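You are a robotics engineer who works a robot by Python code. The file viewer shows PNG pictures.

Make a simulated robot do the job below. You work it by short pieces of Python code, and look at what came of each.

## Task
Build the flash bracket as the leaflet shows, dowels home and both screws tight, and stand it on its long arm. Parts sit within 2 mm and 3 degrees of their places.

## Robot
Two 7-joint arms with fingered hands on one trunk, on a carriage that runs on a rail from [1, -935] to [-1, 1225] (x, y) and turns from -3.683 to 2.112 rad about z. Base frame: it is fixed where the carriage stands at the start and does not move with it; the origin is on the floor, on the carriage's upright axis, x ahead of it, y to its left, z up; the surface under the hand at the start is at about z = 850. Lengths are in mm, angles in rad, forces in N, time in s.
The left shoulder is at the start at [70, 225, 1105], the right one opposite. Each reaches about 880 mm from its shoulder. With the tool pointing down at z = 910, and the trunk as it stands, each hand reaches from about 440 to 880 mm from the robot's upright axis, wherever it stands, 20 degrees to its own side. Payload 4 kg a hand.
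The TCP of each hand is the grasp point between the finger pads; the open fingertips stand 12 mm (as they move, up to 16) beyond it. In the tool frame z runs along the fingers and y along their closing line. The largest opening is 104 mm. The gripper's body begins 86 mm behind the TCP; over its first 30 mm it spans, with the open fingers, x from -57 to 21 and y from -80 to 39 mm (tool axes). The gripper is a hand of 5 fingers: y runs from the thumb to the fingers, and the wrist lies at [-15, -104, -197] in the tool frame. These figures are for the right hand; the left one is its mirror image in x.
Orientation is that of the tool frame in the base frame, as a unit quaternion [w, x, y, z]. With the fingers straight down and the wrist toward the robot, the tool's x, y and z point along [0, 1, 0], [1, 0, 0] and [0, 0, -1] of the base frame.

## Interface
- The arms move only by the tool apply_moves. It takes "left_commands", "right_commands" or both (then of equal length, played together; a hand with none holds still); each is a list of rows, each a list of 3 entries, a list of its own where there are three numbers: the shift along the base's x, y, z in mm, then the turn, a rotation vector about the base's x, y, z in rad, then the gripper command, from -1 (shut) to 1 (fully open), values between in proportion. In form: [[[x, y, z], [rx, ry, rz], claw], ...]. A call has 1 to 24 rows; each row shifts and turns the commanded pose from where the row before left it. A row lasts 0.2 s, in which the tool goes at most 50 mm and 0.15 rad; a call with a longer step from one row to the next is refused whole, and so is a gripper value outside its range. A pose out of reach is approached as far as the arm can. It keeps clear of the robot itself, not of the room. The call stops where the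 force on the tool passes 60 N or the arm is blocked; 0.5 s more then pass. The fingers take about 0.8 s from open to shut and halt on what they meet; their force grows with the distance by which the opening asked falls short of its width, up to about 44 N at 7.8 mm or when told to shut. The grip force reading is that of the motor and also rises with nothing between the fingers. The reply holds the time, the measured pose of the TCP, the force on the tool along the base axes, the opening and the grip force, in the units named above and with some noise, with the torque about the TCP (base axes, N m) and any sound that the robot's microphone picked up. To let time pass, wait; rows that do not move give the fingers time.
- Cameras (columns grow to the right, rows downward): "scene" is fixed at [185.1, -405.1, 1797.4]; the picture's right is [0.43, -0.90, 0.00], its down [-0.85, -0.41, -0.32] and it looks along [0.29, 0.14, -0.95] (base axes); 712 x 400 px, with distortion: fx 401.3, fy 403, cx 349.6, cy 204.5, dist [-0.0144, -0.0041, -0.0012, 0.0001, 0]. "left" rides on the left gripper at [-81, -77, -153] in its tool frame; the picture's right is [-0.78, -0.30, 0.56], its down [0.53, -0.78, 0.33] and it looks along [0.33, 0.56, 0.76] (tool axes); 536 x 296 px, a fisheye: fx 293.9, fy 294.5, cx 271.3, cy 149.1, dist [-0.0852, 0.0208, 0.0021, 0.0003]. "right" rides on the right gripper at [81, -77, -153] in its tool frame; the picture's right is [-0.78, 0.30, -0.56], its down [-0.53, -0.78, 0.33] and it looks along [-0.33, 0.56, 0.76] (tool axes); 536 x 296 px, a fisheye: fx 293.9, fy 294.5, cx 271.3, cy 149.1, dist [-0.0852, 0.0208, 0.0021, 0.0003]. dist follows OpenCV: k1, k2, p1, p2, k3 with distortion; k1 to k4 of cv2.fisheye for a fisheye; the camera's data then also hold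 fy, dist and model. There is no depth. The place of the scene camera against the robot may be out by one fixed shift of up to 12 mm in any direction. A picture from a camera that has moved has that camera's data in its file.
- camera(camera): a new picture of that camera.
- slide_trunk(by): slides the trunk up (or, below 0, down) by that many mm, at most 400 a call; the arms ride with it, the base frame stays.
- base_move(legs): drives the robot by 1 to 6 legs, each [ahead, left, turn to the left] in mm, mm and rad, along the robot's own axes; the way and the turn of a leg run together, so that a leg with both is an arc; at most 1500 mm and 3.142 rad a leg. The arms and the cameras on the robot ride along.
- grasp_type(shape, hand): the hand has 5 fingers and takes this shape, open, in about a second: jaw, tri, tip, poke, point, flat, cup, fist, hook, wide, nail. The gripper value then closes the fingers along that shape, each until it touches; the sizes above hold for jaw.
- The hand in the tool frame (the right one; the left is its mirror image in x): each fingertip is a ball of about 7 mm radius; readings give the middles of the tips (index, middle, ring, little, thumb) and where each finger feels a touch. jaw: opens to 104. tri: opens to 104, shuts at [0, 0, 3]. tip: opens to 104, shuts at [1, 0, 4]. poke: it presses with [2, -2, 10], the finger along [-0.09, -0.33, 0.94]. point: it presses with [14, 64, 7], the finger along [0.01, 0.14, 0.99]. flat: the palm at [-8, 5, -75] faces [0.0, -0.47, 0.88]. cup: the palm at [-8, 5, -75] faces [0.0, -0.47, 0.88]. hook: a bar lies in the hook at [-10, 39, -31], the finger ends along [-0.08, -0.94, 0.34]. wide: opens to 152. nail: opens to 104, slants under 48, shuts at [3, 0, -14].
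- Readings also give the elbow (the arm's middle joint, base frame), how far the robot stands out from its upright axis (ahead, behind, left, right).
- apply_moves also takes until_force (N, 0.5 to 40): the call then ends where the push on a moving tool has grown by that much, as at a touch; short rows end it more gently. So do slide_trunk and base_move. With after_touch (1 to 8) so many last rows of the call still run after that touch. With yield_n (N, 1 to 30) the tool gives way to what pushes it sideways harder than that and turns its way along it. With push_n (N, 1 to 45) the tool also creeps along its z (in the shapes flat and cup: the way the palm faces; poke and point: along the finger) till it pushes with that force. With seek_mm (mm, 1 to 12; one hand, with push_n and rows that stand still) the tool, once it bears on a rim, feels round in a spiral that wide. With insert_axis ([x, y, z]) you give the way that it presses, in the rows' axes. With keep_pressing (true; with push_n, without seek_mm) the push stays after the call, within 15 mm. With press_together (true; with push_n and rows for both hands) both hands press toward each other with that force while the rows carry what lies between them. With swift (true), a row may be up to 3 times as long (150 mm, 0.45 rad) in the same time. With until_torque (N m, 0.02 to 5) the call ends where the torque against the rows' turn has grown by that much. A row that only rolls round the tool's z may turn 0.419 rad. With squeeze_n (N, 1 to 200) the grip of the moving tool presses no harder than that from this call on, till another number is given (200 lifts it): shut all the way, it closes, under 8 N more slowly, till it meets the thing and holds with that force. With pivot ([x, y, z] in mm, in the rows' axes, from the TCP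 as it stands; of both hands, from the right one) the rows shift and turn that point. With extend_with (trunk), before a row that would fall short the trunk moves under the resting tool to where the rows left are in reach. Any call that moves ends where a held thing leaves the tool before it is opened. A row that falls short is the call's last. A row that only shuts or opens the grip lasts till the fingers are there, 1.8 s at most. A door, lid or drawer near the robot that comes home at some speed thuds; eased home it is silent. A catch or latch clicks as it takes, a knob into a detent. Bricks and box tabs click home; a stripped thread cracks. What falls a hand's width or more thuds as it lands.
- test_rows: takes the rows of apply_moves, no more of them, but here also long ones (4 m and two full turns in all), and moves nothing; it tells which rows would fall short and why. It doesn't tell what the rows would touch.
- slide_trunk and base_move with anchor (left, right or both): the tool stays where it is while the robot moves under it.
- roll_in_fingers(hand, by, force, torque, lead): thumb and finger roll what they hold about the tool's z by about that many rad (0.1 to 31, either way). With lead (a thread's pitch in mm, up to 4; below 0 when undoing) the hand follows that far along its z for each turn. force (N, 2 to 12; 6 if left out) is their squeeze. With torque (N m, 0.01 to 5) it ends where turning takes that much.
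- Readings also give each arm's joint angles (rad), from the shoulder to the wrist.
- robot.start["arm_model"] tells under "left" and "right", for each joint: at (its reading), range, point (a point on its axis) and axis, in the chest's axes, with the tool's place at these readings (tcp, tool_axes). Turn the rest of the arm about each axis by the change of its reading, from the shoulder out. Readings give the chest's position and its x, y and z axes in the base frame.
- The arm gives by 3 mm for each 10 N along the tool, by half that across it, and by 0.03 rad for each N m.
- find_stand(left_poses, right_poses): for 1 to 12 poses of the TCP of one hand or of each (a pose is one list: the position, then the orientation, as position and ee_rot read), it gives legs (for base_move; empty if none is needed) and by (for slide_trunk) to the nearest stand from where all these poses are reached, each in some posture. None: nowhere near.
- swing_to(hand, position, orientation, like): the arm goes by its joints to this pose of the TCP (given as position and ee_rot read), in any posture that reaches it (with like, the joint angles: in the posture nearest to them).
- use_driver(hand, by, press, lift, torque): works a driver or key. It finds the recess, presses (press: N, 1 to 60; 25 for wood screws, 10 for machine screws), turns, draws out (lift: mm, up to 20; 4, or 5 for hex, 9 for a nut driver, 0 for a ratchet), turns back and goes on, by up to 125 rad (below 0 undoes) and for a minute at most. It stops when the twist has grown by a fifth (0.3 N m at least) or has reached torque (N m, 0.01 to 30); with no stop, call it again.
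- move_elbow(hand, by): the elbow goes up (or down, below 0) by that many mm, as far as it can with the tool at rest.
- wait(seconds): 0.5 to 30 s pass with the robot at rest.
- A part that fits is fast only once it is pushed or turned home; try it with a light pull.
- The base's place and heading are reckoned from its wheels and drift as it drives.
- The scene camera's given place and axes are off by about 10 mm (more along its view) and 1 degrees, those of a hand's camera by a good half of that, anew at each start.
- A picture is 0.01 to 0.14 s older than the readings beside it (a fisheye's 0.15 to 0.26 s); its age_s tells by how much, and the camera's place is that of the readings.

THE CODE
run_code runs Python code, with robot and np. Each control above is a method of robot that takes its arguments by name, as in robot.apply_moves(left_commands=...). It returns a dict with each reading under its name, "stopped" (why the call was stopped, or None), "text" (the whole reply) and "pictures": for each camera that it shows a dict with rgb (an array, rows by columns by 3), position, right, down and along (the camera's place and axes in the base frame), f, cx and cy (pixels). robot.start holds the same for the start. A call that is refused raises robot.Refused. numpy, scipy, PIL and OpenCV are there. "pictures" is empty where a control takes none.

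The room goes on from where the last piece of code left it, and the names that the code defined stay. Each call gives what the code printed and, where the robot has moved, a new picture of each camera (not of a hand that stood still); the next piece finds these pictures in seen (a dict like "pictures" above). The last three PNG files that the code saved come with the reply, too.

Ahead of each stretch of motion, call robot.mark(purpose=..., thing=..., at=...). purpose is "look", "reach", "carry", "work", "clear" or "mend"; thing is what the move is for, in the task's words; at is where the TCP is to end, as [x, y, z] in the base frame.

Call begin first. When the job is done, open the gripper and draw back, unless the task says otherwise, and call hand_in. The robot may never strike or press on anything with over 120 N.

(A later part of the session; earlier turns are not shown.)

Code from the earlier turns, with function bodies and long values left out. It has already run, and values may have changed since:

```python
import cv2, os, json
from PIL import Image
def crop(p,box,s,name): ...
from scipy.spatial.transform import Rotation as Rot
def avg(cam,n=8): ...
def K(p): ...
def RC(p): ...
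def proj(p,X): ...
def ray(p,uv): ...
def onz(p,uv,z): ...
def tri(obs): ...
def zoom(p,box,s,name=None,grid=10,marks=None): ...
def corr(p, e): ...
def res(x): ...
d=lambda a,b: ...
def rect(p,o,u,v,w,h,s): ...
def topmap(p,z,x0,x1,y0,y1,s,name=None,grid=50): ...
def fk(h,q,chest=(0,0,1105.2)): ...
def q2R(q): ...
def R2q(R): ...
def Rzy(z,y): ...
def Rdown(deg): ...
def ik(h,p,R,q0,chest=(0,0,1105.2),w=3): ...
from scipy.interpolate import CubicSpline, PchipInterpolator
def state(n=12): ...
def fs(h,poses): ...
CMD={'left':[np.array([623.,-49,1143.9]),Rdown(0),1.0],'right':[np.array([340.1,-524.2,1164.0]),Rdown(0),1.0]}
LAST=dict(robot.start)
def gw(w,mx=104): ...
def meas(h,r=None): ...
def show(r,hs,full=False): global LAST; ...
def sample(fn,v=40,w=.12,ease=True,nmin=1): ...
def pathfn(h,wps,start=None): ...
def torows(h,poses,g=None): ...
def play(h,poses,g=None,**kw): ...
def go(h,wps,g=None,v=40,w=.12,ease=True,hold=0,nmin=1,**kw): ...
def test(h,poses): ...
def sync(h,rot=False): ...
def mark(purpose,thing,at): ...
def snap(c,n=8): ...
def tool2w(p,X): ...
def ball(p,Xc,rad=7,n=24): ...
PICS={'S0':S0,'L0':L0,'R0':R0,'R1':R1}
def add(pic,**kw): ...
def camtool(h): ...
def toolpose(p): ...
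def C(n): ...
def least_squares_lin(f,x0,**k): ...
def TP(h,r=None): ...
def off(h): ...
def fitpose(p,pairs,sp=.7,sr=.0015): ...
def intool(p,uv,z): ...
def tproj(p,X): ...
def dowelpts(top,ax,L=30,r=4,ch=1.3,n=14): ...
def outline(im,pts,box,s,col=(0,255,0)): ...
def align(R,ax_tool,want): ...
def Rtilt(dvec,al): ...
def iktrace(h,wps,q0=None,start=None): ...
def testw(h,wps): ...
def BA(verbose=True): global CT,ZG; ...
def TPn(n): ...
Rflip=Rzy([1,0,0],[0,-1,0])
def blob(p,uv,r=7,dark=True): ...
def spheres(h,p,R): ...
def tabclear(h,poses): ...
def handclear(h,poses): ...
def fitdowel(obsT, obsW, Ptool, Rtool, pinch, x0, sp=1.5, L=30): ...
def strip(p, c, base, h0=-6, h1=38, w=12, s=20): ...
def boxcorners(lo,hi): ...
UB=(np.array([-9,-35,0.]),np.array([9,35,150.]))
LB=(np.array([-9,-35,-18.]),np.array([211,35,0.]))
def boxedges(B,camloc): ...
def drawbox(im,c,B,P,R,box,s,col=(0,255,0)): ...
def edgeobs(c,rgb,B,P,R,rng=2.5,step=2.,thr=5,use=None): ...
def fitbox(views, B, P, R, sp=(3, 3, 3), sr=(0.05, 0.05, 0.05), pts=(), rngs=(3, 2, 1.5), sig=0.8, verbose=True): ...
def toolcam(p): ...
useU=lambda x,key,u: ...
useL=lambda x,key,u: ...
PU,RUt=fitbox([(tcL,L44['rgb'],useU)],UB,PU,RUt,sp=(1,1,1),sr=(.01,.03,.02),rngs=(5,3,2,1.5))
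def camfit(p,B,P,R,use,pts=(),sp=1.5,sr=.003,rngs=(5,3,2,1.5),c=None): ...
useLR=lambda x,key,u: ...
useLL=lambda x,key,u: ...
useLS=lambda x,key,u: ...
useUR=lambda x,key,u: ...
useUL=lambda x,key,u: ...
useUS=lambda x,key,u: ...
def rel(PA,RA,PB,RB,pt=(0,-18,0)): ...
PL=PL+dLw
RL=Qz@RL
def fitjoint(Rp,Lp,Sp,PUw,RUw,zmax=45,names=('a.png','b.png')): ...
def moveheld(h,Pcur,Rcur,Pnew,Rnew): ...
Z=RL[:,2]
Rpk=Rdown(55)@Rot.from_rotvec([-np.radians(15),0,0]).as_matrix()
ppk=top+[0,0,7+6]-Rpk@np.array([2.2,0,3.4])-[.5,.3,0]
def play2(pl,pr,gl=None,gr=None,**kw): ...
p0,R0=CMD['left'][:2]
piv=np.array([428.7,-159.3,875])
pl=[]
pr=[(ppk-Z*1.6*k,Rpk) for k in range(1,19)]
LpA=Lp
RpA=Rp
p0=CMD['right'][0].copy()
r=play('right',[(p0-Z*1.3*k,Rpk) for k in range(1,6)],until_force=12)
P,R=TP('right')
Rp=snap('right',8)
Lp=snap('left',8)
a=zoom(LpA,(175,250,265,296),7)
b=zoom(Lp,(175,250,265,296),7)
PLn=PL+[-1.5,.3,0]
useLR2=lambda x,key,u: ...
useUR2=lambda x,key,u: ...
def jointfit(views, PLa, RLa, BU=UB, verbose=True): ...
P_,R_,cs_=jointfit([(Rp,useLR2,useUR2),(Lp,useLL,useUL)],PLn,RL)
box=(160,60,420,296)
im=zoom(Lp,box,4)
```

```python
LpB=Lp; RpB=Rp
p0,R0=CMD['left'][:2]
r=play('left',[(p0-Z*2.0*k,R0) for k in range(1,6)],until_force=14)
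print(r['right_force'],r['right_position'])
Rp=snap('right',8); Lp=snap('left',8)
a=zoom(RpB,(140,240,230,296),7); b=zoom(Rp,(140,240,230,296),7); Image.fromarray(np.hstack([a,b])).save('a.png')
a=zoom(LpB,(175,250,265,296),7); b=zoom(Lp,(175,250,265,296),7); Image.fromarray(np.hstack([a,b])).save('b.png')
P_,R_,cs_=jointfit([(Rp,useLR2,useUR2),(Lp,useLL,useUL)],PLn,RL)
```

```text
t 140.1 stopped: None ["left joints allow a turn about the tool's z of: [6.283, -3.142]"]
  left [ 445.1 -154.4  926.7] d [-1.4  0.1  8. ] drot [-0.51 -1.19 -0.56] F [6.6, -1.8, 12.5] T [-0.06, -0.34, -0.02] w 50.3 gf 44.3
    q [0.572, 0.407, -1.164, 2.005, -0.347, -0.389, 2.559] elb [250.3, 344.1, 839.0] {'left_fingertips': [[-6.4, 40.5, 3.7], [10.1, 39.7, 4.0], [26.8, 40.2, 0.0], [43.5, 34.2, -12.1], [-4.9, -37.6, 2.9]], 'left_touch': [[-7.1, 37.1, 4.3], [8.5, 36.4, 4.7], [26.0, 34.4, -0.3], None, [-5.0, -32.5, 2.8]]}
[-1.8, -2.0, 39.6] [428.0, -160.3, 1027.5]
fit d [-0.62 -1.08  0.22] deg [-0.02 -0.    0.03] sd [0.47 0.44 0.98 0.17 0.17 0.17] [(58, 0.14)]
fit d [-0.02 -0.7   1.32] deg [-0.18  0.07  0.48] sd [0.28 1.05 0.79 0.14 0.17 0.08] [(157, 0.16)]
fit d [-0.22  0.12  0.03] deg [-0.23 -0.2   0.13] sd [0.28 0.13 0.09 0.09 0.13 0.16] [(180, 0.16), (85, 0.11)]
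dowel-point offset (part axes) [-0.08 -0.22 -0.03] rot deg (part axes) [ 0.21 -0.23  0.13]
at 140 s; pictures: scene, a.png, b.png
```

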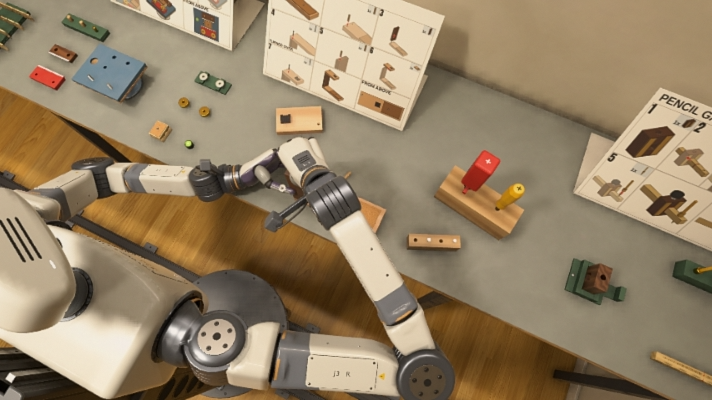

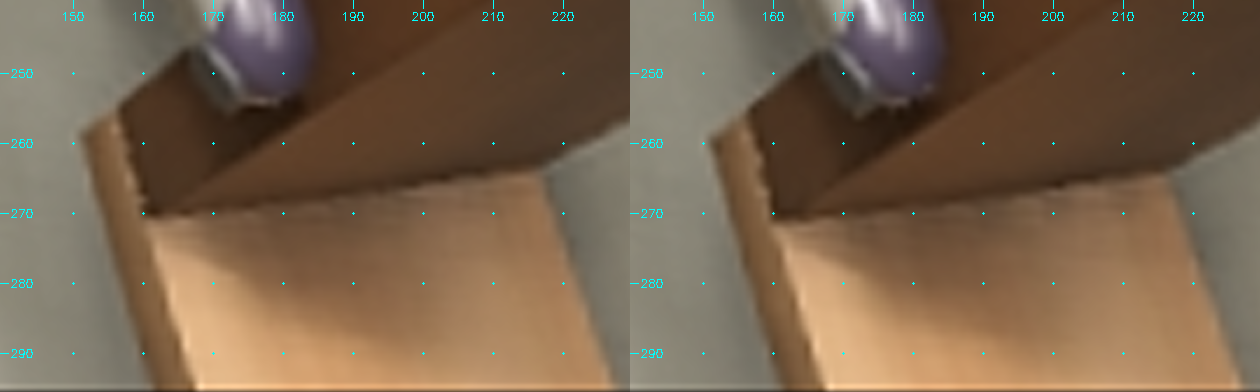

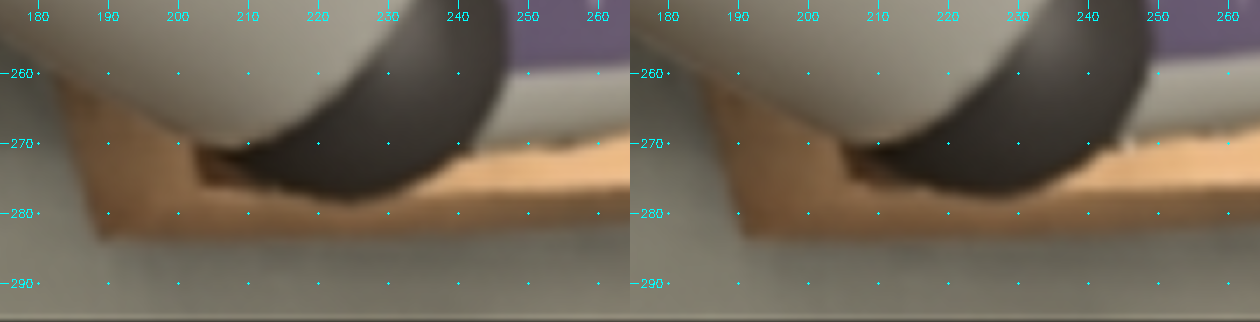

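```python
am=robot.start['arm_model']
for h in am:
    print(h); print(am[h] if not isinstance(am[h],dict) else {k:v for k,v in am[h].items()})
print(list(PICS.keys()))
Sp=snap('scene',8)
zoom(Sp,(395,135,540,260),8,'a.png')
```

```text
left
{'at': [1.54113, -0.16336, -0.63565, 1.18944, 0.43145, -1.99247, 0.72396], 'range': [[-1.15192, 2.96706], [-0.40143, 2.56563], [-2.56563, 2.56563], [0.03491, 2.51327], [-2.86234, 2.86234], [-2.00713, 2.00713], [-3.00197, 3.00197]], 'point': [[70.0, 155.0, 0.0], [70.0, 225.0, 0.0], [170.6, 208.4, -3.0], [403.8, 158.0, 6.2], [453.4, 97.4, 75.3], [518.6, -34.0, 235.9], [551.7, -34.0, 192.0]], 'axis': [[0.0, -1.0, 0.0], [0.0296, 0.0, 0.9996], [-0.9863, 0.1626, 0.0293], [-0.1484, -0.7939, -0.5896], [-0.2996, 0.6043, -0.7383], [-0.5289, -0.7492, -0.3987], [-0.6018, -0.0001, 0.7986]], 'slides': [False, False, False, False, False, False, False], 'tcp': [623.0, -49.0, 38.7], 'tool_axes': [[-0.0001, 1.0, 0.0], [1.0, 0.0001, 0.0], [0.0, 0.0, -1.0]]}
right
{'at': [0.06737, 1.44705, 0.99501, 1.81619, 1.56748, -1.99578, 0.15499], 'range': [[-1.15192, 2.96706], [-0.40143, 2.56563], [-2.56563, 2.56563], [0.03491, 2.51327], [-2.86234, 2.86234], [-2.00713, 2.00713], [-3.00197, 3.00197]], 'point': [[70.0, -155.0, 0.0], [70.0, -225.0, 0.0], [70.8, -326.2, -12.6], [82.5, -564.5, -24.6], [133.3, -569.8, 66.5], [235.7, -539.3, 256.0], [268.8, -539.2, 212.1]], 'axis': [[0.0, -1.0, 0.0], [-0.9977, 0.0, -0.0673], [0.0083, -0.9923, -0.1232], [-0.8733, -0.0673, 0.4826], [0.4706, 0.1406, 0.8711], [0.1235, -0.988, 0.0927], [0.602, 0.0003, -0.7985]], 'slides': [False, False, False, False, False, False, False], 'tcp': [340.1, -524.2, 58.8], 'tool_axes': [[-0.0002, 1.0, 0.0002], [1.0, 0.0002, 0.0002], [0.0002, 0.0002, -1.0]]}
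['S0', 'L0', 'R0', 'R1', 'R2', 'S3', 'R3', 'R4', 'R5', 'S4', 'R8', 'R16', 'L15', 'L17', 'L18', 'S16', 'L23', 'R27', 'R30', 'S30', 'R29', 'L37', 'R41', 'L41', 'S41', 'L42']
at 140 s; pictures: a.png
```

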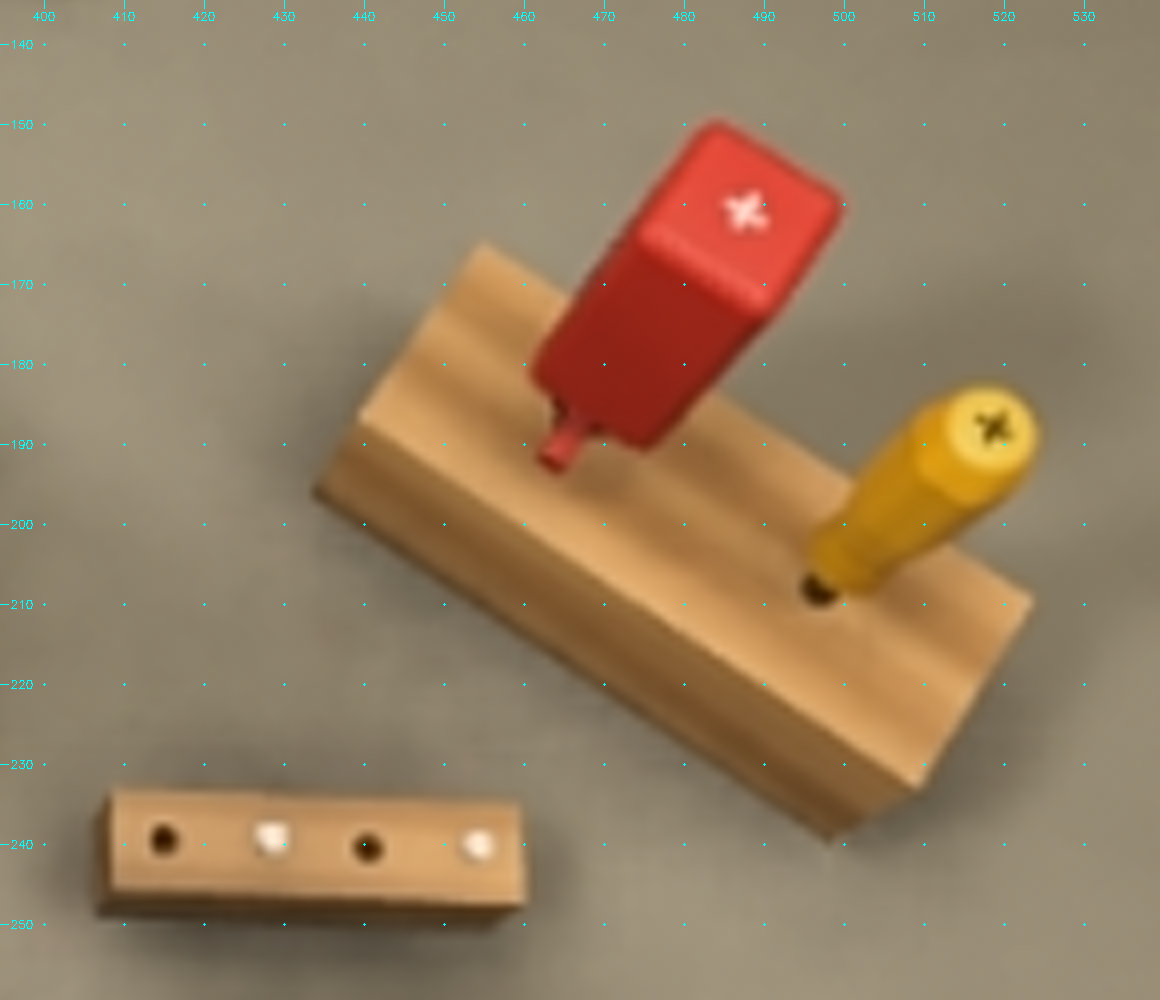

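```python
ims=[]
for n,p in PICS.items():
    if n[0]=='S': continue
    c=C(n); X=np.array([[592,-522,985.]])
    if (X[0]-c['position'])@c['along']<=0: continue
    u=proj(c,X)[0]; d=np.linalg.norm(X[0]-c['position'])
    if 0<u[0]<536 and 0<u[1]<296:
        print(n,u.round(0),round(d),c['position'].round(0))
        hw=int(294*130/d); im=zoom(p,(int(u[0])-hw,int(u[1])-hw,int(u[0])+hw,int(u[1])+hw),200/hw,grid=0); im=cv2.resize(im,(400,400)); cv2.putText(im,n,(5,20),0,.6,(0,255,0),2); ims.append(im)
while len(ims)%4: ims.append(np.zeros((400,400,3),np.uint8))
Image.fromarray(np.vstack([np.hstack(ims[i:i+4]) for i in range(0,len(ims),4)])).save('a.png')
```

```text
R0 [255.  83.] 470 [ 265. -447. 1314.]
R1 [424. 137.] 301 [ 331. -419. 1093.]
R2 [451. 119.] 291 [ 328. -424. 1057.]
R3 [457. 116.] 288 [ 329. -424. 1049.]
R4 [464. 278.] 339 [ 393. -268. 1090.]
R5 [414.  80.] 258 [ 350. -478. 1065.]
R8 [414.  78.] 256 [ 352. -479. 1063.]
R16 [503. 205.] 363 [ 295. -320. 1040.]
R27 [491. 160.] 287 [ 455. -275. 1032.]
R29 [518. 166.] 408 [ 372. -180. 1013.]
at 140 s; pictures: a.png
```

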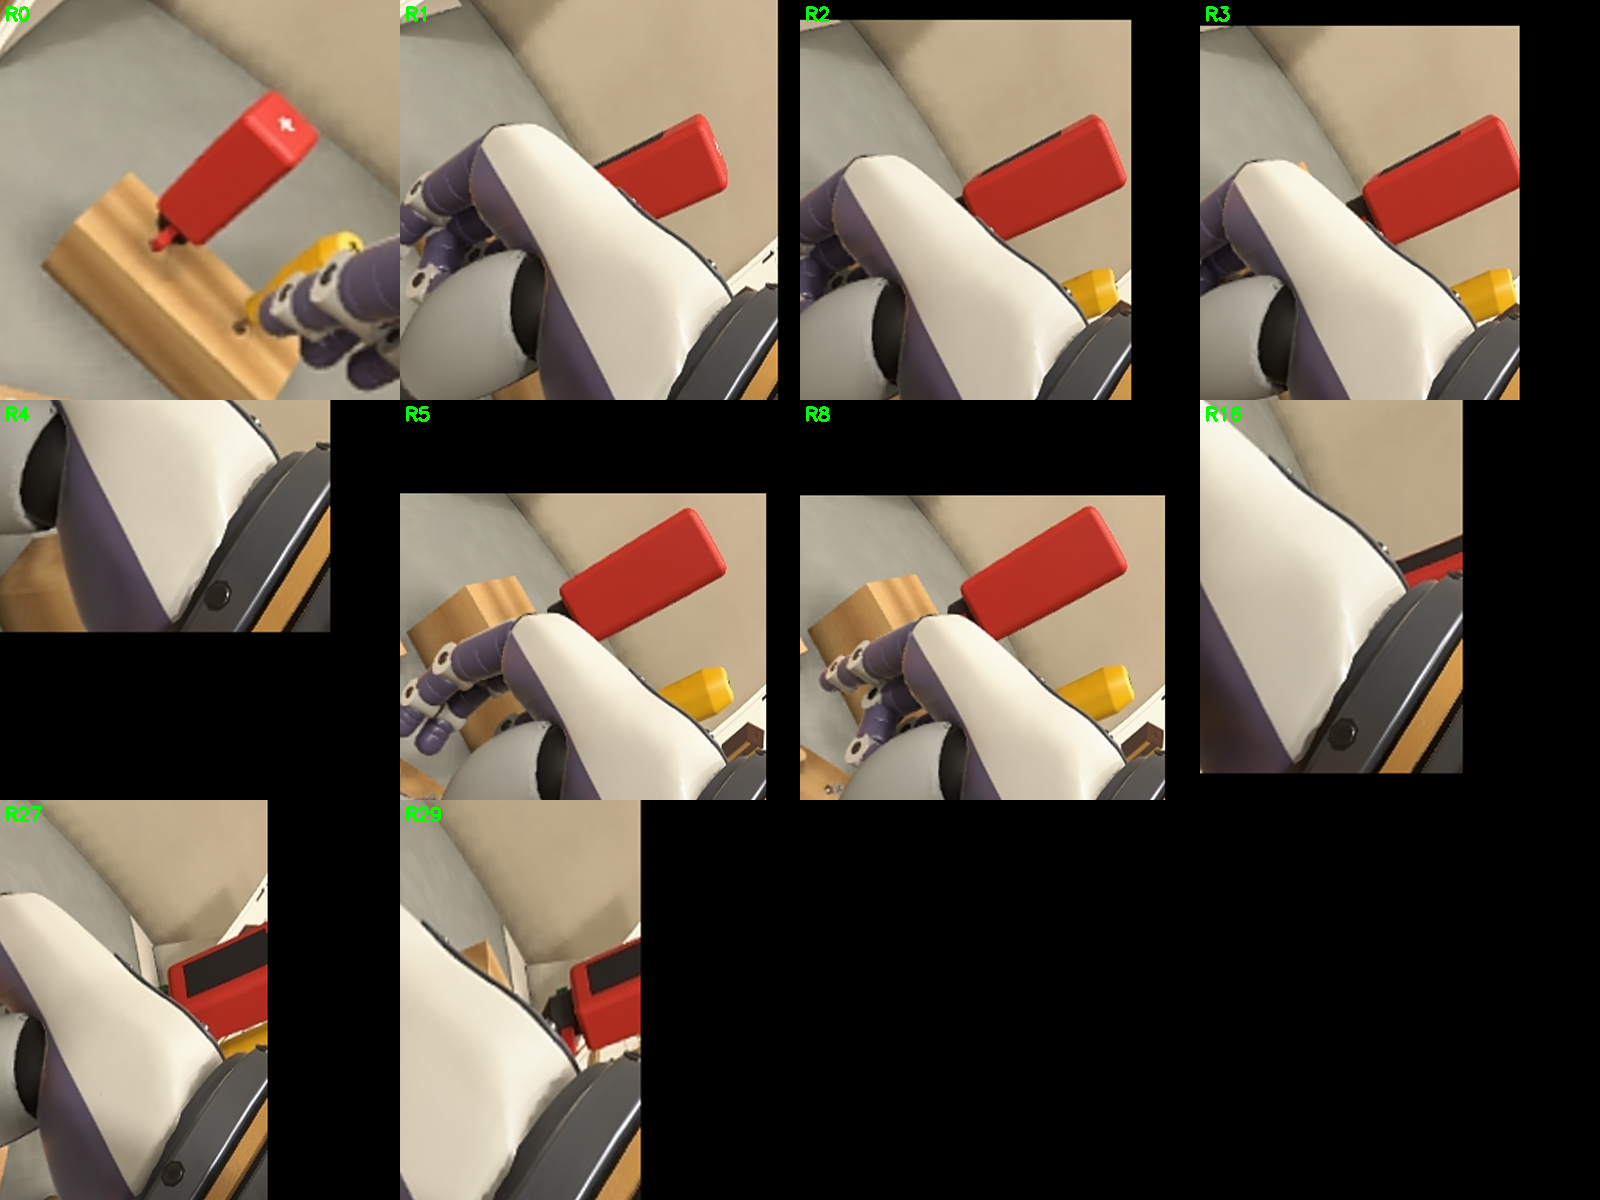

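```python
def Rz(d): return Rot.from_rotvec([0,0,np.radians(d)]).as_matrix()
cS=C(Sp)
print('top', tri([(cS,(487.6,160.7)),(C('R0'),(255+(287-200)/ (200/81.),83+(122-200)/(200/81.)))]))
DB=(np.array([-20,-20,-100.]),np.array([20,20,0.])); PD=np.array([592,-522,1075.]); RD=Rz(-11)
ims=[]
for n,hw in (('R0',60),('R5',90),('R2',90),('R27',80),('R29',60)):
    p=PICS[n]; c=C(n); u=proj(c,PD-[0,0,70])[0]; box=(int(u[0])-hw,int(u[1])-hw,int(u[0])+hw,int(u[1])+hw); s=270/hw
    im=zoom(p,box,s,grid=20); drawbox(im,c,DB,PD,RD,box,s); ims.append(cv2.resize(im,(540,540)))
u=proj(cS,PD-[0,0,70])[0]; hw=45; box=(int(u[0])-hw,int(u[1])-hw,int(u[0])+hw,int(u[1])+hw); im=zoom(Sp,box,6,grid=20); drawbox(im,cS,DB,PD,RD,box,6); ims.append(im)
Image.fromarray(np.vstack([np.hstack(ims[:3]),np.hstack(ims[3:])])).save('a.png')
a=zoom(PICS['R29'],(480,135,536,190),11); b=zoom(PICS['R27'],(450,120,506,175),11)
Image.fromarray((255*(np.hstack([a,b])/255.)**.6).astype(np.uint8)).save('b.png')
```

```text
top (array([ 589.936, -521.781, 1079.588]), [array([0.4, 0.2]), array([-0.4, -0.4])])
at 140 s; pictures: a.png, b.png
```

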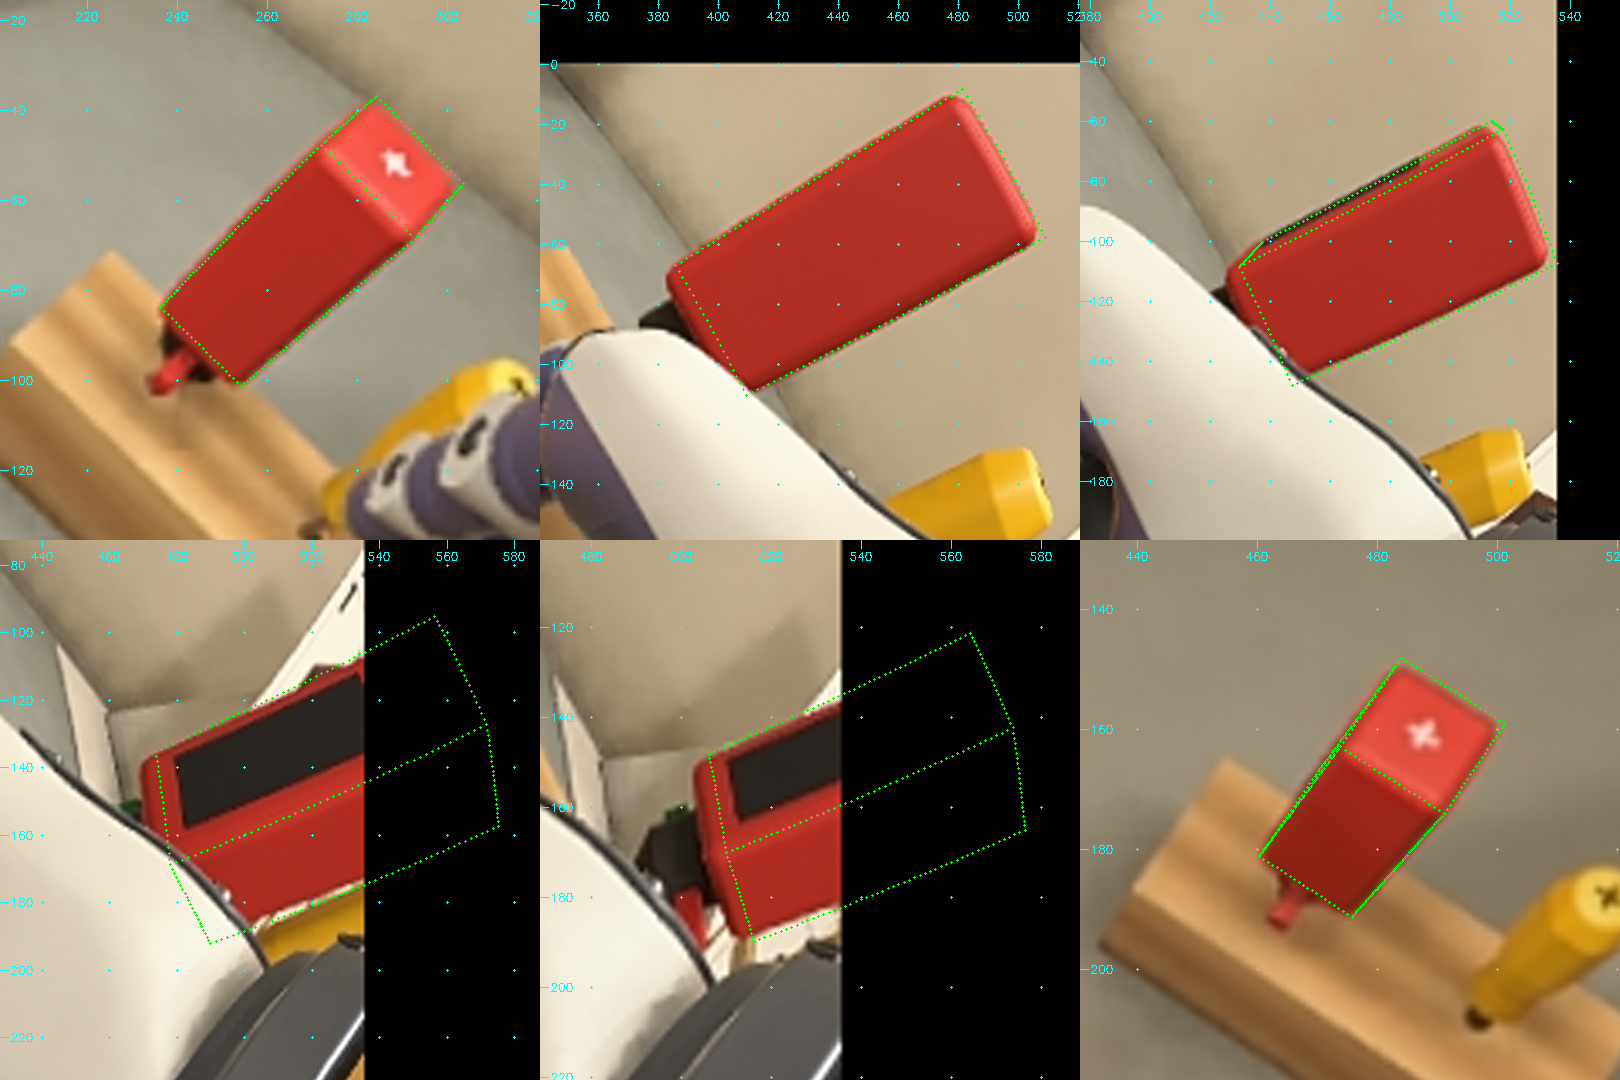

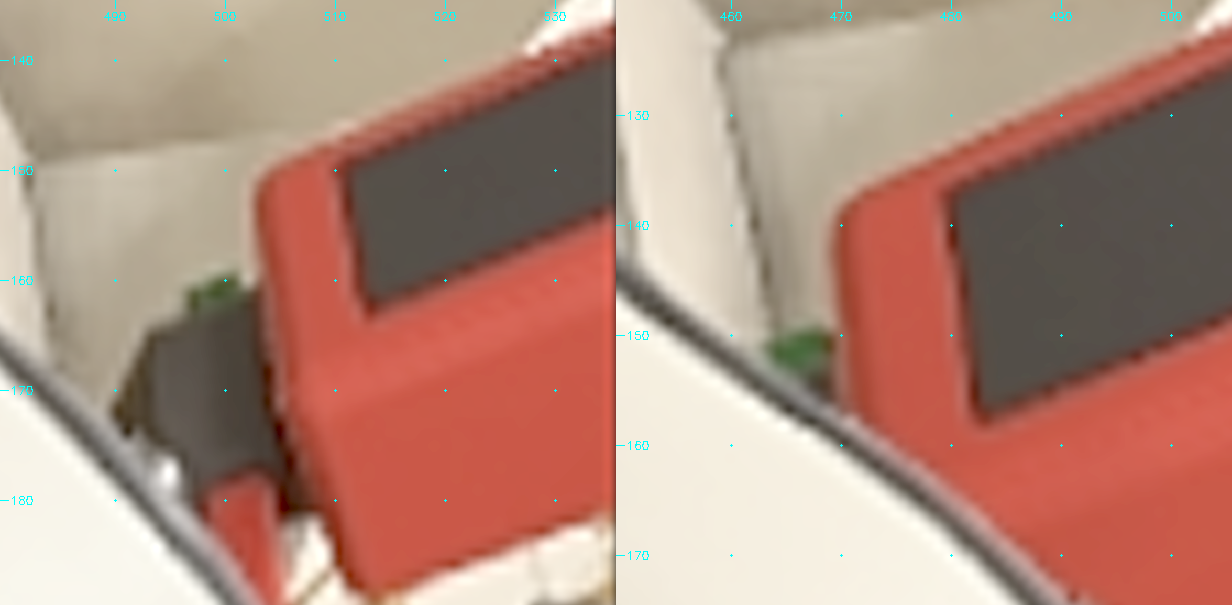

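```python
def Rx(d): return Rot.from_rotvec([np.radians(d),0,0]).as_matrix()
def Ry(d): return Rot.from_rotvec([0,np.radians(d),0]).as_matrix()
def trace(h,poses,dz=0,q0=None,every=3,ch=None):
    q=np.array(LAST[h+'_joint angles']) if q0 is None else q0
    ch=np.array([0,0,1105.2+dz]) if ch is None else ch
    for i,(p,R) in enumerate(poses):
        q,e=ik(h,p,R,q,chest=ch,w=1.0)
        if i%every==0 or i==len(poses)-1:
            pts=fk(h,q,ch)[2]; print(np.round(p,0),'q',q.round(2),'err',round(e,1),'elb',pts[3].round(0),'wr',pts[5].round(0))
    return q
def testz(h,poses,dz):
    # as if the trunk stood dz higher
    test(h,[(p-[0,0,dz],R) for p,R in poses])
Rn=Rzy([0,-1,0],[1,0,0])
sm=lambda s:np.clip(s,0,1)**2*(3-2*np.clip(s,0,1))
def flipfn(pa,pm,pb,a=.15,b=.85):
    f=PchipInterpolator([0,.5,1],np.array([pa,pm,pb],float))
    return lambda s:(f(s),Rz(-90*sm((s-a)/(b-a)))@Rx(180*s)@Rn)
def Lcorners(p,R,o=(63.5,1.2,3.7)):
    Rt=np.array([[0,0,1.],[0,1,0],[-1,0,0]]).T  # part axes in the tool
    X=np.vstack([boxcorners(*UB),boxcorners(*LB)]); return p+(np.array(o)+X@Rt.T)@R.T
for dz in (150,200):
    print('--- trunk +',dz)
    fn=flipfn((446,-155,930+dz),(450,-150,1110),(448,-170,1000)); ps=sample(fn,40,.14)
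    print(len(ps)); q=trace('left',ps+[(np.array([448,-170,937.]),Rflip)],dz,every=4)
    cs_=np.array([Lcorners(p,R) for p,R in ps]); print('L min z',cs_[:,:,2].min(1).round(0),'max x',cs_[:,:,0].max().round(0))
    testz('left',ps+[(np.array([448,-170,937.]),Rflip)],dz)
    Rg=Rdown(79)
    pr=[(np.array(p,float),Rg) for p in [(520,-400,1000+dz),(592,-522,1100),(592,-522,1014),(592,-522,1090),(447,-492,1060),(447,-492,1030),(450,-400,1210),(452,-188,1220),(452,-188,1150)]]
    trace('right',pr,dz,every=1); testz('right',pr,dz)
```

```text
--- trunk + 150
29
[ 446. -154. 1083.] q [ 0.68  0.43 -1.23  2.07 -0.22 -0.56  2.51] err 0.0 elb [ 274.  349. 1012.] wr [ 342.   43. 1081.]
[ 448. -151. 1103.] q [ 1.19  0.39 -1.4   2.16  0.4  -1.07  2.2 ] err 0.0 elb [ 370.  336. 1140.] wr [ 346.   22. 1200.]
[ 450. -150. 1109.] q [ 1.51  0.28 -1.45  1.99  0.93 -1.17  1.69] err 0.0 elb [ 401.  301. 1236.] wr [ 379.  -16. 1274.]
[ 450. -150. 1110.] q [ 1.66  0.17 -1.51  1.85  1.16 -1.21  1.15] err 0.0 elb [ 407.  264. 1287.] wr [ 391.  -56. 1304.]
[ 450. -151. 1106.] q [ 1.75  0.11 -1.6   1.86  1.12 -1.18  0.76] err 0.0 elb [ 405.  241. 1316.] wr [ 368.  -77. 1301.]
[ 450. -154. 1087.] q [ 1.78  0.08 -1.75  2.    0.78 -1.11  0.59] err 0.0 elb [ 403.  234. 1324.] wr [ 325.  -69. 1252.]
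[ 449. -162. 1044.] q [ 1.66 -0.03 -2.03  2.08  0.09 -1.32  0.65] err 0.0 elb [ 409.  197. 1276.] wr [ 274.  -58. 1136.]
[ 448. -170. 1000.] q [ 1.49 -0.22 -2.33  1.89 -0.33 -1.61  0.66] err 0.0 elb [ 397.  137. 1217.] wr [ 251.  -66. 1015.]
[ 448. -170.  937.] q [ 1.36 -0.25 -2.43  1.74 -0.42 -1.6   0.73] err 0.0 elb [ 385.  127. 1171.] wr [251. -66. 952.]
L min z [989. 970. 950. 932. 915. 902. 893. 886. 882. 880. 880. 883. 887. 893. 899. 906. 914. 923. 933. 943. 956. 969. 984. 976. 959. 943. 928. 918. 914.] max x 678.0
every row is in reach
left fingertips at the last pose, as now bent (base frame): [[453.0, -210.0, 781.0], [453.0, -210.0, 797.0], [449.0, -210.0, 814.0], [437.0, -204.0, 830.0], [451.0, -132.0, 782.0]]
[ 520. -400. 1150.] q [ 1.25  1.14 -0.81  1.38  1.95 -1.72 -1.05] err 0.0 elb [ 222. -528. 1219.] wr [ 515. -505. 1347.]
[ 592. -522. 1100.] q [ 1.53  0.82 -1.    0.37  1.7  -1.88 -1.72] err 0.1 elb [ 316. -461. 1256.] wr [ 587. -627. 1297.]
[ 592. -522. 1014.] q [ 1.36  0.81 -0.98  0.37  1.74 -1.76 -1.8 ] err 0.0 elb [ 313. -460. 1215.] wr [ 587. -627. 1211.]
[ 592. -522. 1090.] q [ 1.51  0.82 -1.    0.38  1.71 -1.87 -1.72] err 0.0 elb [ 314. -462. 1250.] wr [ 587. -627. 1287.]
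[ 447. -492. 1060.] q [ 1.21  1.47 -1.16  1.42  2.17 -1.52 -1.43] err 0.0 elb [ 123. -561. 1244.] wr [ 442. -597. 1257.]
[ 447. -492. 1030.] q [ 1.16  1.46 -1.2   1.42  2.18 -1.46 -1.48] err 0.0 elb [ 123. -561. 1240.] wr [ 442. -597. 1227.]
[ 450. -400. 1210.] q [ 1.52  1.34 -1.04  1.59  2.15 -1.72 -0.96] err 0.0 elb [ 164. -552. 1260.] wr [ 445. -505. 1407.]
[ 452. -188. 1220.] q [ 1.6   1.03 -1.09  1.9   2.03 -1.45 -0.41] err 0.0 elb [ 260. -508. 1269.] wr [ 447. -293. 1417.]
[ 452. -188. 1150.] q [ 1.46  1.09 -1.14  1.99  1.95 -1.31 -0.47] err 0.0 elb [ 243. -518. 1245.] wr [ 447. -293. 1347.]
every row is in reach
right fingertips at the last pose, as now bent (base frame): [[451.0, -186.0, 996.0], [461.0, -194.0, 1046.0], [476.0, -200.0, 1054.0], [488.0, -204.0, 1060.0], [447.0, -190.0, 1040.0]]
--- trunk + 200
29
[ 446. -154. 1130.] q [ 0.67  0.43 -1.23  2.07 -0.23 -0.55  2.51] err 0.0 elb [ 272.  349. 1060.] wr [ 342.   43. 1127.]
[ 448. -151. 1127.] q [ 1.14  0.4  -1.43  2.14  0.33 -1.03  2.2 ] err 0.0 elb [ 363.  338. 1173.] wr [ 346.   22. 1224.]
[ 450. -150. 1120.] q [ 1.45  0.29 -1.52  1.99  0.84 -1.12  1.72] err 0.0 elb [ 399.  303. 1266.] wr [ 379.  -16. 1285.]
[ 450. -150. 1113.] q [ 1.61  0.18 -1.6   1.86  1.06 -1.14  1.2 ] err 0.0 elb [ 408.  264. 1317.] wr [ 391.  -56. 1306.]
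[ 450. -151. 1102.] q [ 1.7   0.09 -1.72  1.87  1.01 -1.1   0.84] err 0.0 elb [ 408.  237. 1347.] wr [ 368.  -77. 1297.]
[ 450. -154. 1079.] q [ 1.72  0.05 -1.88  1.99  0.63 -1.07  0.7 ] err 0.0 elb [ 407.  222. 1351.] wr [ 325.  -69. 1244.]
[ 449. -162. 1039.] q [ 1.58 -0.08 -2.16  2.   -0.03 -1.32  0.74] err 0.0 elb [ 408.  182. 1296.] wr [ 274.  -58. 1131.]
[ 448. -170. 1000.] q [ 1.39 -0.26 -2.42  1.77 -0.39 -1.61  0.72] err 0.0 elb [ 388.  126. 1233.] wr [ 251.  -66. 1015.]
[ 448. -170.  937.] q [ 1.24 -0.29 -2.52  1.59 -0.46 -1.58  0.79] err 0.0 elb [ 370.  118. 1186.] wr [251. -66. 952.]
L min z [1035. 1010.  984.  960.  939.  922.  909.  900.  893.  889.  887.  887.  890.  894.  898.  903.  910.  917.  926.  936.  948.  962.  977.  970.
  954.  939.  926.  917.  914.] max x 678.0
every row is in reach
left fingertips at the last pose, as now bent (base frame): [[453.0, -210.0, 731.0], [453.0, -210.0, 747.0], [449.0, -210.0, 764.0], [437.0, -204.0, 780.0], [451.0, -132.0, 732.0]]
[ 520. -400. 1200.] q [ 1.25  1.14 -0.81  1.38  1.95 -1.72 -1.05] err 0.0 elb [ 222. -528. 1269.] wr [ 515. -505. 1397.]
[ 592. -522. 1100.] q [ 1.42  0.83 -0.98  0.4   1.73 -1.81 -1.75] err 0.0 elb [ 311. -464. 1280.] wr [ 587. -627. 1297.]
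[ 592. -522. 1014.] q [ 1.35  0.71 -0.99  0.13  1.72 -1.72 -1.97] err 0.2 elb [ 335. -434. 1256.] wr [ 586. -627. 1211.]
[ 592. -522. 1090.] q [ 1.4   0.83 -0.98  0.39  1.73 -1.8  -1.76] err 0.0 elb [ 311. -464. 1275.] wr [ 587. -627. 1287.]
[ 447. -492. 1060.] q [ 1.08  1.46 -1.16  1.41  2.18 -1.42 -1.51] err 0.0 elb [ 124. -561. 1285.] wr [ 442. -597. 1257.]
[ 447. -492. 1030.] q [ 1.03  1.44 -1.18  1.39  2.19 -1.36 -1.56] err 0.0 elb [ 128. -560. 1279.] wr [ 442. -597. 1227.]
[ 450. -400. 1210.] q [ 1.35  1.39 -1.01  1.64  2.14 -1.61 -1.03] err 0.0 elb [ 147. -557. 1299.] wr [ 445. -505. 1407.]
[ 452. -188. 1220.] q [ 1.45  1.07 -1.07  1.97  1.96 -1.38 -0.44] err 0.0 elb [ 250. -514. 1294.] wr [ 447. -293. 1417.]
[ 452. -188. 1150.] q [ 1.32  1.11 -1.13  2.02  1.87 -1.24 -0.51] err 0.0 elb [ 234. -521. 1271.] wr [ 447. -293. 1347.]
right hand would fall short: row 3 (row 3: the arm is stretched; short by 12.0 mm and 0.0 rad; another posture of the arm reaches the last pose; with extend_with the robot looks for a place from which the rows are in reach)
right fingertips at the last pose, as now bent (base frame): [[451.0, -186.0, 946.0], [461.0, -194.0, 996.0], [476.0, -200.0, 1004.0], [488.0, -204.0, 1010.0], [447.0, -190.0, 990.0]]
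at 140 s; pictures: scene
```

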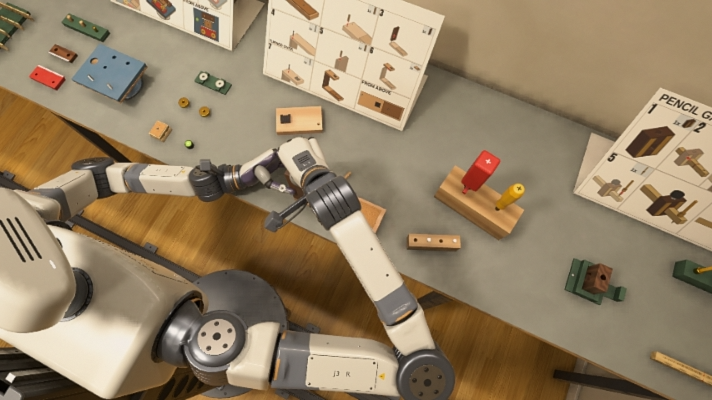

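```python
p0,R0=CMD['left'][:2]
pl=[(p0+Z*12.5*min(1,k/3),R0) for k in range(1,5)]
Rg=Rdown(79)
pr=sample(pathfn('right',[(np.array([430,-163,1048.]),Rpk),((455,-240,1052),None),((505,-370,1010),Rg)]),40,.12)
mark('clear','finger off the upright',(505,-370,1010))
r=play2(pl,pr)
Lp=snap('left',6); Sp=snap('scene',6); Rp=snap('right',4)
tc=toolcam(Lp)
print(PU,RUt)
```

```text
t 143.2 stopped: None ["left joints allow a turn about the tool's z of: [6.283, -3.142]", "right joints allow a turn about the tool's z of: [4.014, -1.92]"]
  left [ 446.5 -154.3  930.7] d [-0.   0.2 -0.5] drot [-0.16  0.19 -0.23] F [1.0, -0.9, -0.9] T [0.04, -0.03, -0.02] w 49.8 gf 44.7
    q [0.588, 0.412, -1.176, 2.025, -0.314, -0.429, 2.552] elb [256.3, 345.1, 843.4] {'left_fingertips': [[-4.8, 39.5, 3.4], [12.3, 39.5, 4.6], [27.2, 39.1, 0.0], [43.5, 34.2, -12.1], [-1.9, -38.1, 3.1]], 'left_touch': [[-5.2, 35.7, 4.8], [11.0, 36.2, 4.1], [28.2, 34.7, -0.6], None, [-1.6, -33.2, 3.9]]}
  right [ 506.3 -370.8 1008.3] d [ 1.3 -0.8 -1.7] drot [ 0.36  0.2  -0.48] F [-0.1, -1.2, 0.1] T [0.03, 0.01, 0.02] w 0.2 gf 0.2
    q [1.22, 1.155, -0.78, 1.51, 1.967, -1.682, -0.946] elb [216.4, -530.1, 1068.4] {'right_fingertips': [[3.0, 0.0, 3.2], [-8.7, -3.6, -47.0], [-25.0, -7.7, -55.1], [-36.5, -8.5, -61.1], [5.5, -3.4, -41.0]]}
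[68.696  1.169  3.671] [[ 0.023 -0.009 -1.   ]
 [ 0.008  1.    -0.008]
 [ 1.    -0.008  0.024]]
at 143 s; pictures: scene, right, left
```

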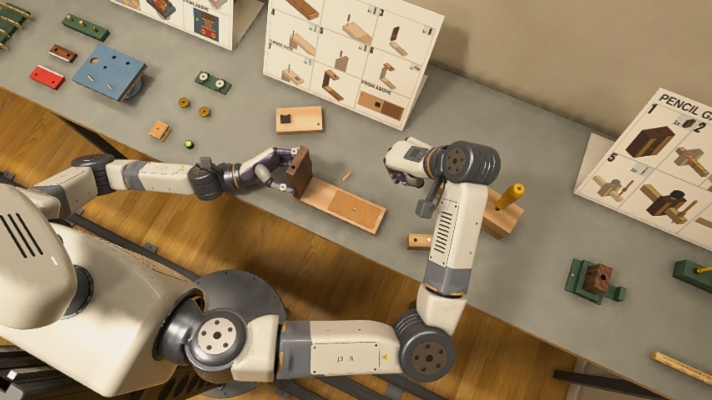

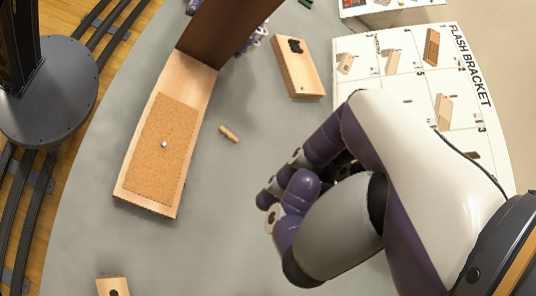

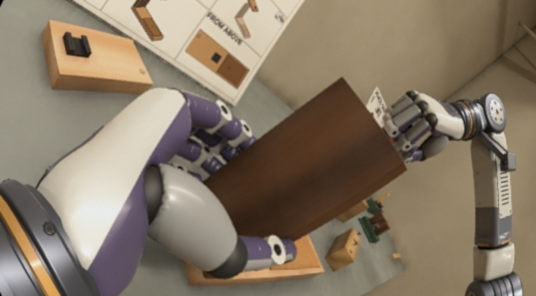

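```python
PICS['R60']=Rp; PICS['L60']=Lp; PICS['S60']=Sp
useLR3=lambda x,key,u: not (key[0]==1 and x[0]<0) and not (x[0]<12 and x[1]>0)
useUR3=lambda x,key,u: x[2]<100 and not(key==(2,0,1))
P_,R_,cs_=jointfit([(Rp,useLR3,useUR3),(Lp,useLL,useUL)],PLn,RL)
PU0,RU0=fitbox([(toolcam(Lp),Lp['rgb'],useUL)],UB,np.array([63.8,1.2,3.7]),RUt,sp=(3,1,1.5),sr=(.03,.03,.03),rngs=(4,3,2,1.5))
print(PU0,RU0)
CH=1105.2
def trunk(by,**kw):
    global CH
    r=robot.slide_trunk(by=by,**kw); CH+=by
    for h in CMD:
        if kw.get('anchor') not in (h,'both'): CMD[h][0]=CMD[h][0]+[0,0,by]
    show(r,['left','right']); print([l for l in r['text'].split('\n') if l.startswith('chest p')]); return r
mark('carry','long arm with upright, lifted to be turned over',(446,-154,1081))
r=trunk(25)
Lp2=snap('left',6); Rp2=snap('right',4)
PU1,RU1=fitbox([(toolcam(Lp2),Lp2['rgb'],useUL)],UB,PU0,RU0,sp=(3,1,1.5),sr=(.05,.05,.05),rngs=(6,4,3,2,1.5))
Image.fromarray(np.vstack([np.hstack([Rp['rgb'],Lp['rgb']]),np.hstack([Rp2['rgb'],Lp2['rgb']])])).resize((1608,888)).save('c.png')
```

```text
fit d [-1.12  0.61  0.75] deg [-0.11 -0.01  1.1 ] sd [0.18 0.19 0.67 0.16 0.17 0.07] [(260, 0.19)]
fit d [-0.16 -1.    1.16] deg [-0.13  0.1   0.47] sd [0.27 1.02 0.79 0.14 0.17 0.09] [(179, 0.32)]
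fit d [-0.48  0.19  0.89] deg [ 0.46  1.44 -0.75] sd [0.21 0.28 0.09 0.27 0.15 0.58] [(114, 0.09), (94, 0.07)]
dowel-point offset (part axes) [-0.41 -0.48  1.34] rot deg (part axes) [-1.45  0.43 -0.75]
fit d [-0.9  -1.73  1.25] deg [-0.06 -0.48 -2.69] sd [0.1  0.47 1.03 1.44 0.49 0.22] [(96, 0.1)]
[62.902 -0.525  4.948] [[ 0.016  0.039 -0.999]
 [ 0.008  0.999  0.039]
 [ 1.    -0.008  0.015]]
t 144.3 stopped: None []
  left [ 448.1 -154.9  955.3] d [ 1.6 -0.4 -0.9] drot [ 0.36  0.36 -0.17] F [-0.1, 0.0, -3.4] T [0.19, 0.0, 0.01] w 49.6 gf 43.9
    q [0.611, 0.417, -1.187, 2.039, -0.298, -0.452, 2.555] elb [259.9, 346.7, 869.2] {'left_fingertips': [[-6.5, 39.2, 4.1], [11.3, 39.2, 4.2], [27.8, 40.4, -0.1], [43.5, 34.2, -12.1], [1.0, -38.0, 3.1]], 'left_touch': [[-8.0, 35.7, 3.2], [11.3, 36.4, 4.5], [27.6, 36.8, -0.1], [42.5, 34.5, -7.0], [0.6, -33.8, 2.3]]}
  right [ 506.6 -370.8 1034. ] d [ 1.6 -0.8 -1. ] drot [ 0.36  0.2  -0.48] F [-0.4, -0.3, -0.1] T [0.04, 0.0, -0.01] w 0.2 gf 0.0
    q [1.258, 1.162, -0.819, 1.504, 1.983, -1.681, -0.946] elb [216.3, -530.8, 1096.8] {'right_fingertips': [[3.0, 0.0, 3.2], [-8.7, -3.6, -47.0], [-25.0, -7.7, -55.1], [-36.5, -8.5, -61.1], [5.5, -3.4, -41.0]]}
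['chest position: [0.8, 0.7, 1125.6]']
fit d [ 0.84  1.89 -2.29] deg [-1.77  3.76  2.28] sd [0.1  0.47 1.07 2.2  0.63 0.22] [(98, 0.12)]
at 144 s; pictures: scene, right, left, c.png
```

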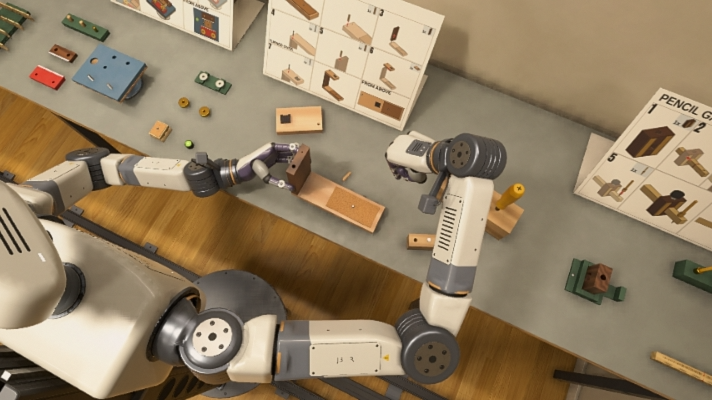

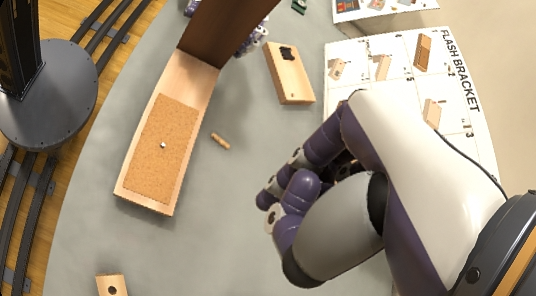

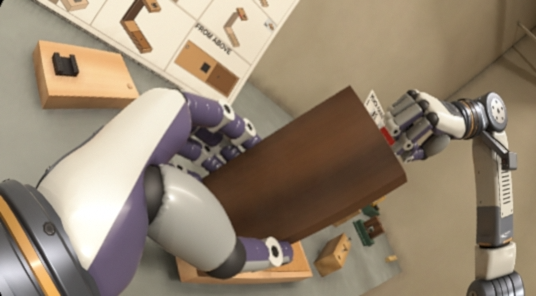

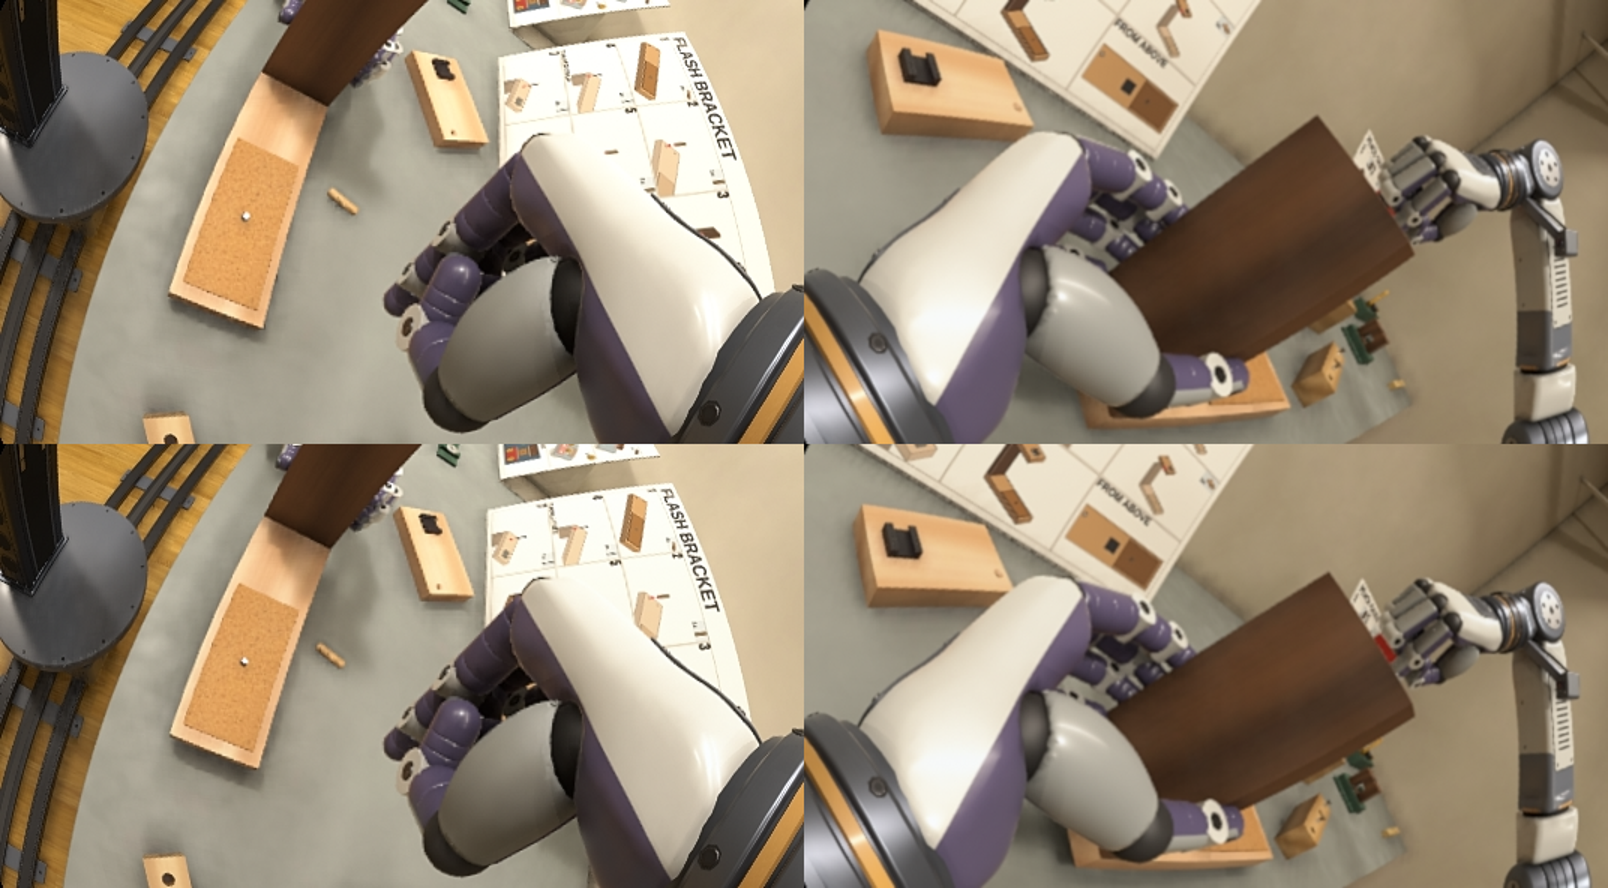

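```python
P,R=toolpose(Lp); print(np.degrees(Rot.from_matrix(RL.T@R@RU0).as_rotvec()), P+R@PU0)
P,R=toolpose(Lp2); print(np.degrees(Rot.from_matrix(RL.T@R@RU1).as_rotvec()), P+R@PU1)
a=zoom(Rp,(160,25,240,85),8); b=zoom(Rp2,(160,25,240,85),8)
a2=zoom(Lp,(170,236,250,296),8); b2=zoom(Lp2,(170,236,250,296),8)
Image.fromarray(np.vstack([np.hstack([a,b]),np.hstack([a2,b2])])).save('a.png')
Sp2=snap('scene',8)
a=zoom(Sp,(275,135,335,210),10); b=zoom(Sp2,(275,135,335,210),10); Image.fromarray(np.hstack([a,b])).save('b.png')
```

```text
[-1.292  0.059  0.463] [ 446.837 -161.685  868.935]
[0.962 4.107 2.492] [ 448.23  -160.214  892.713]
at 144 s; pictures: a.png, b.png
```

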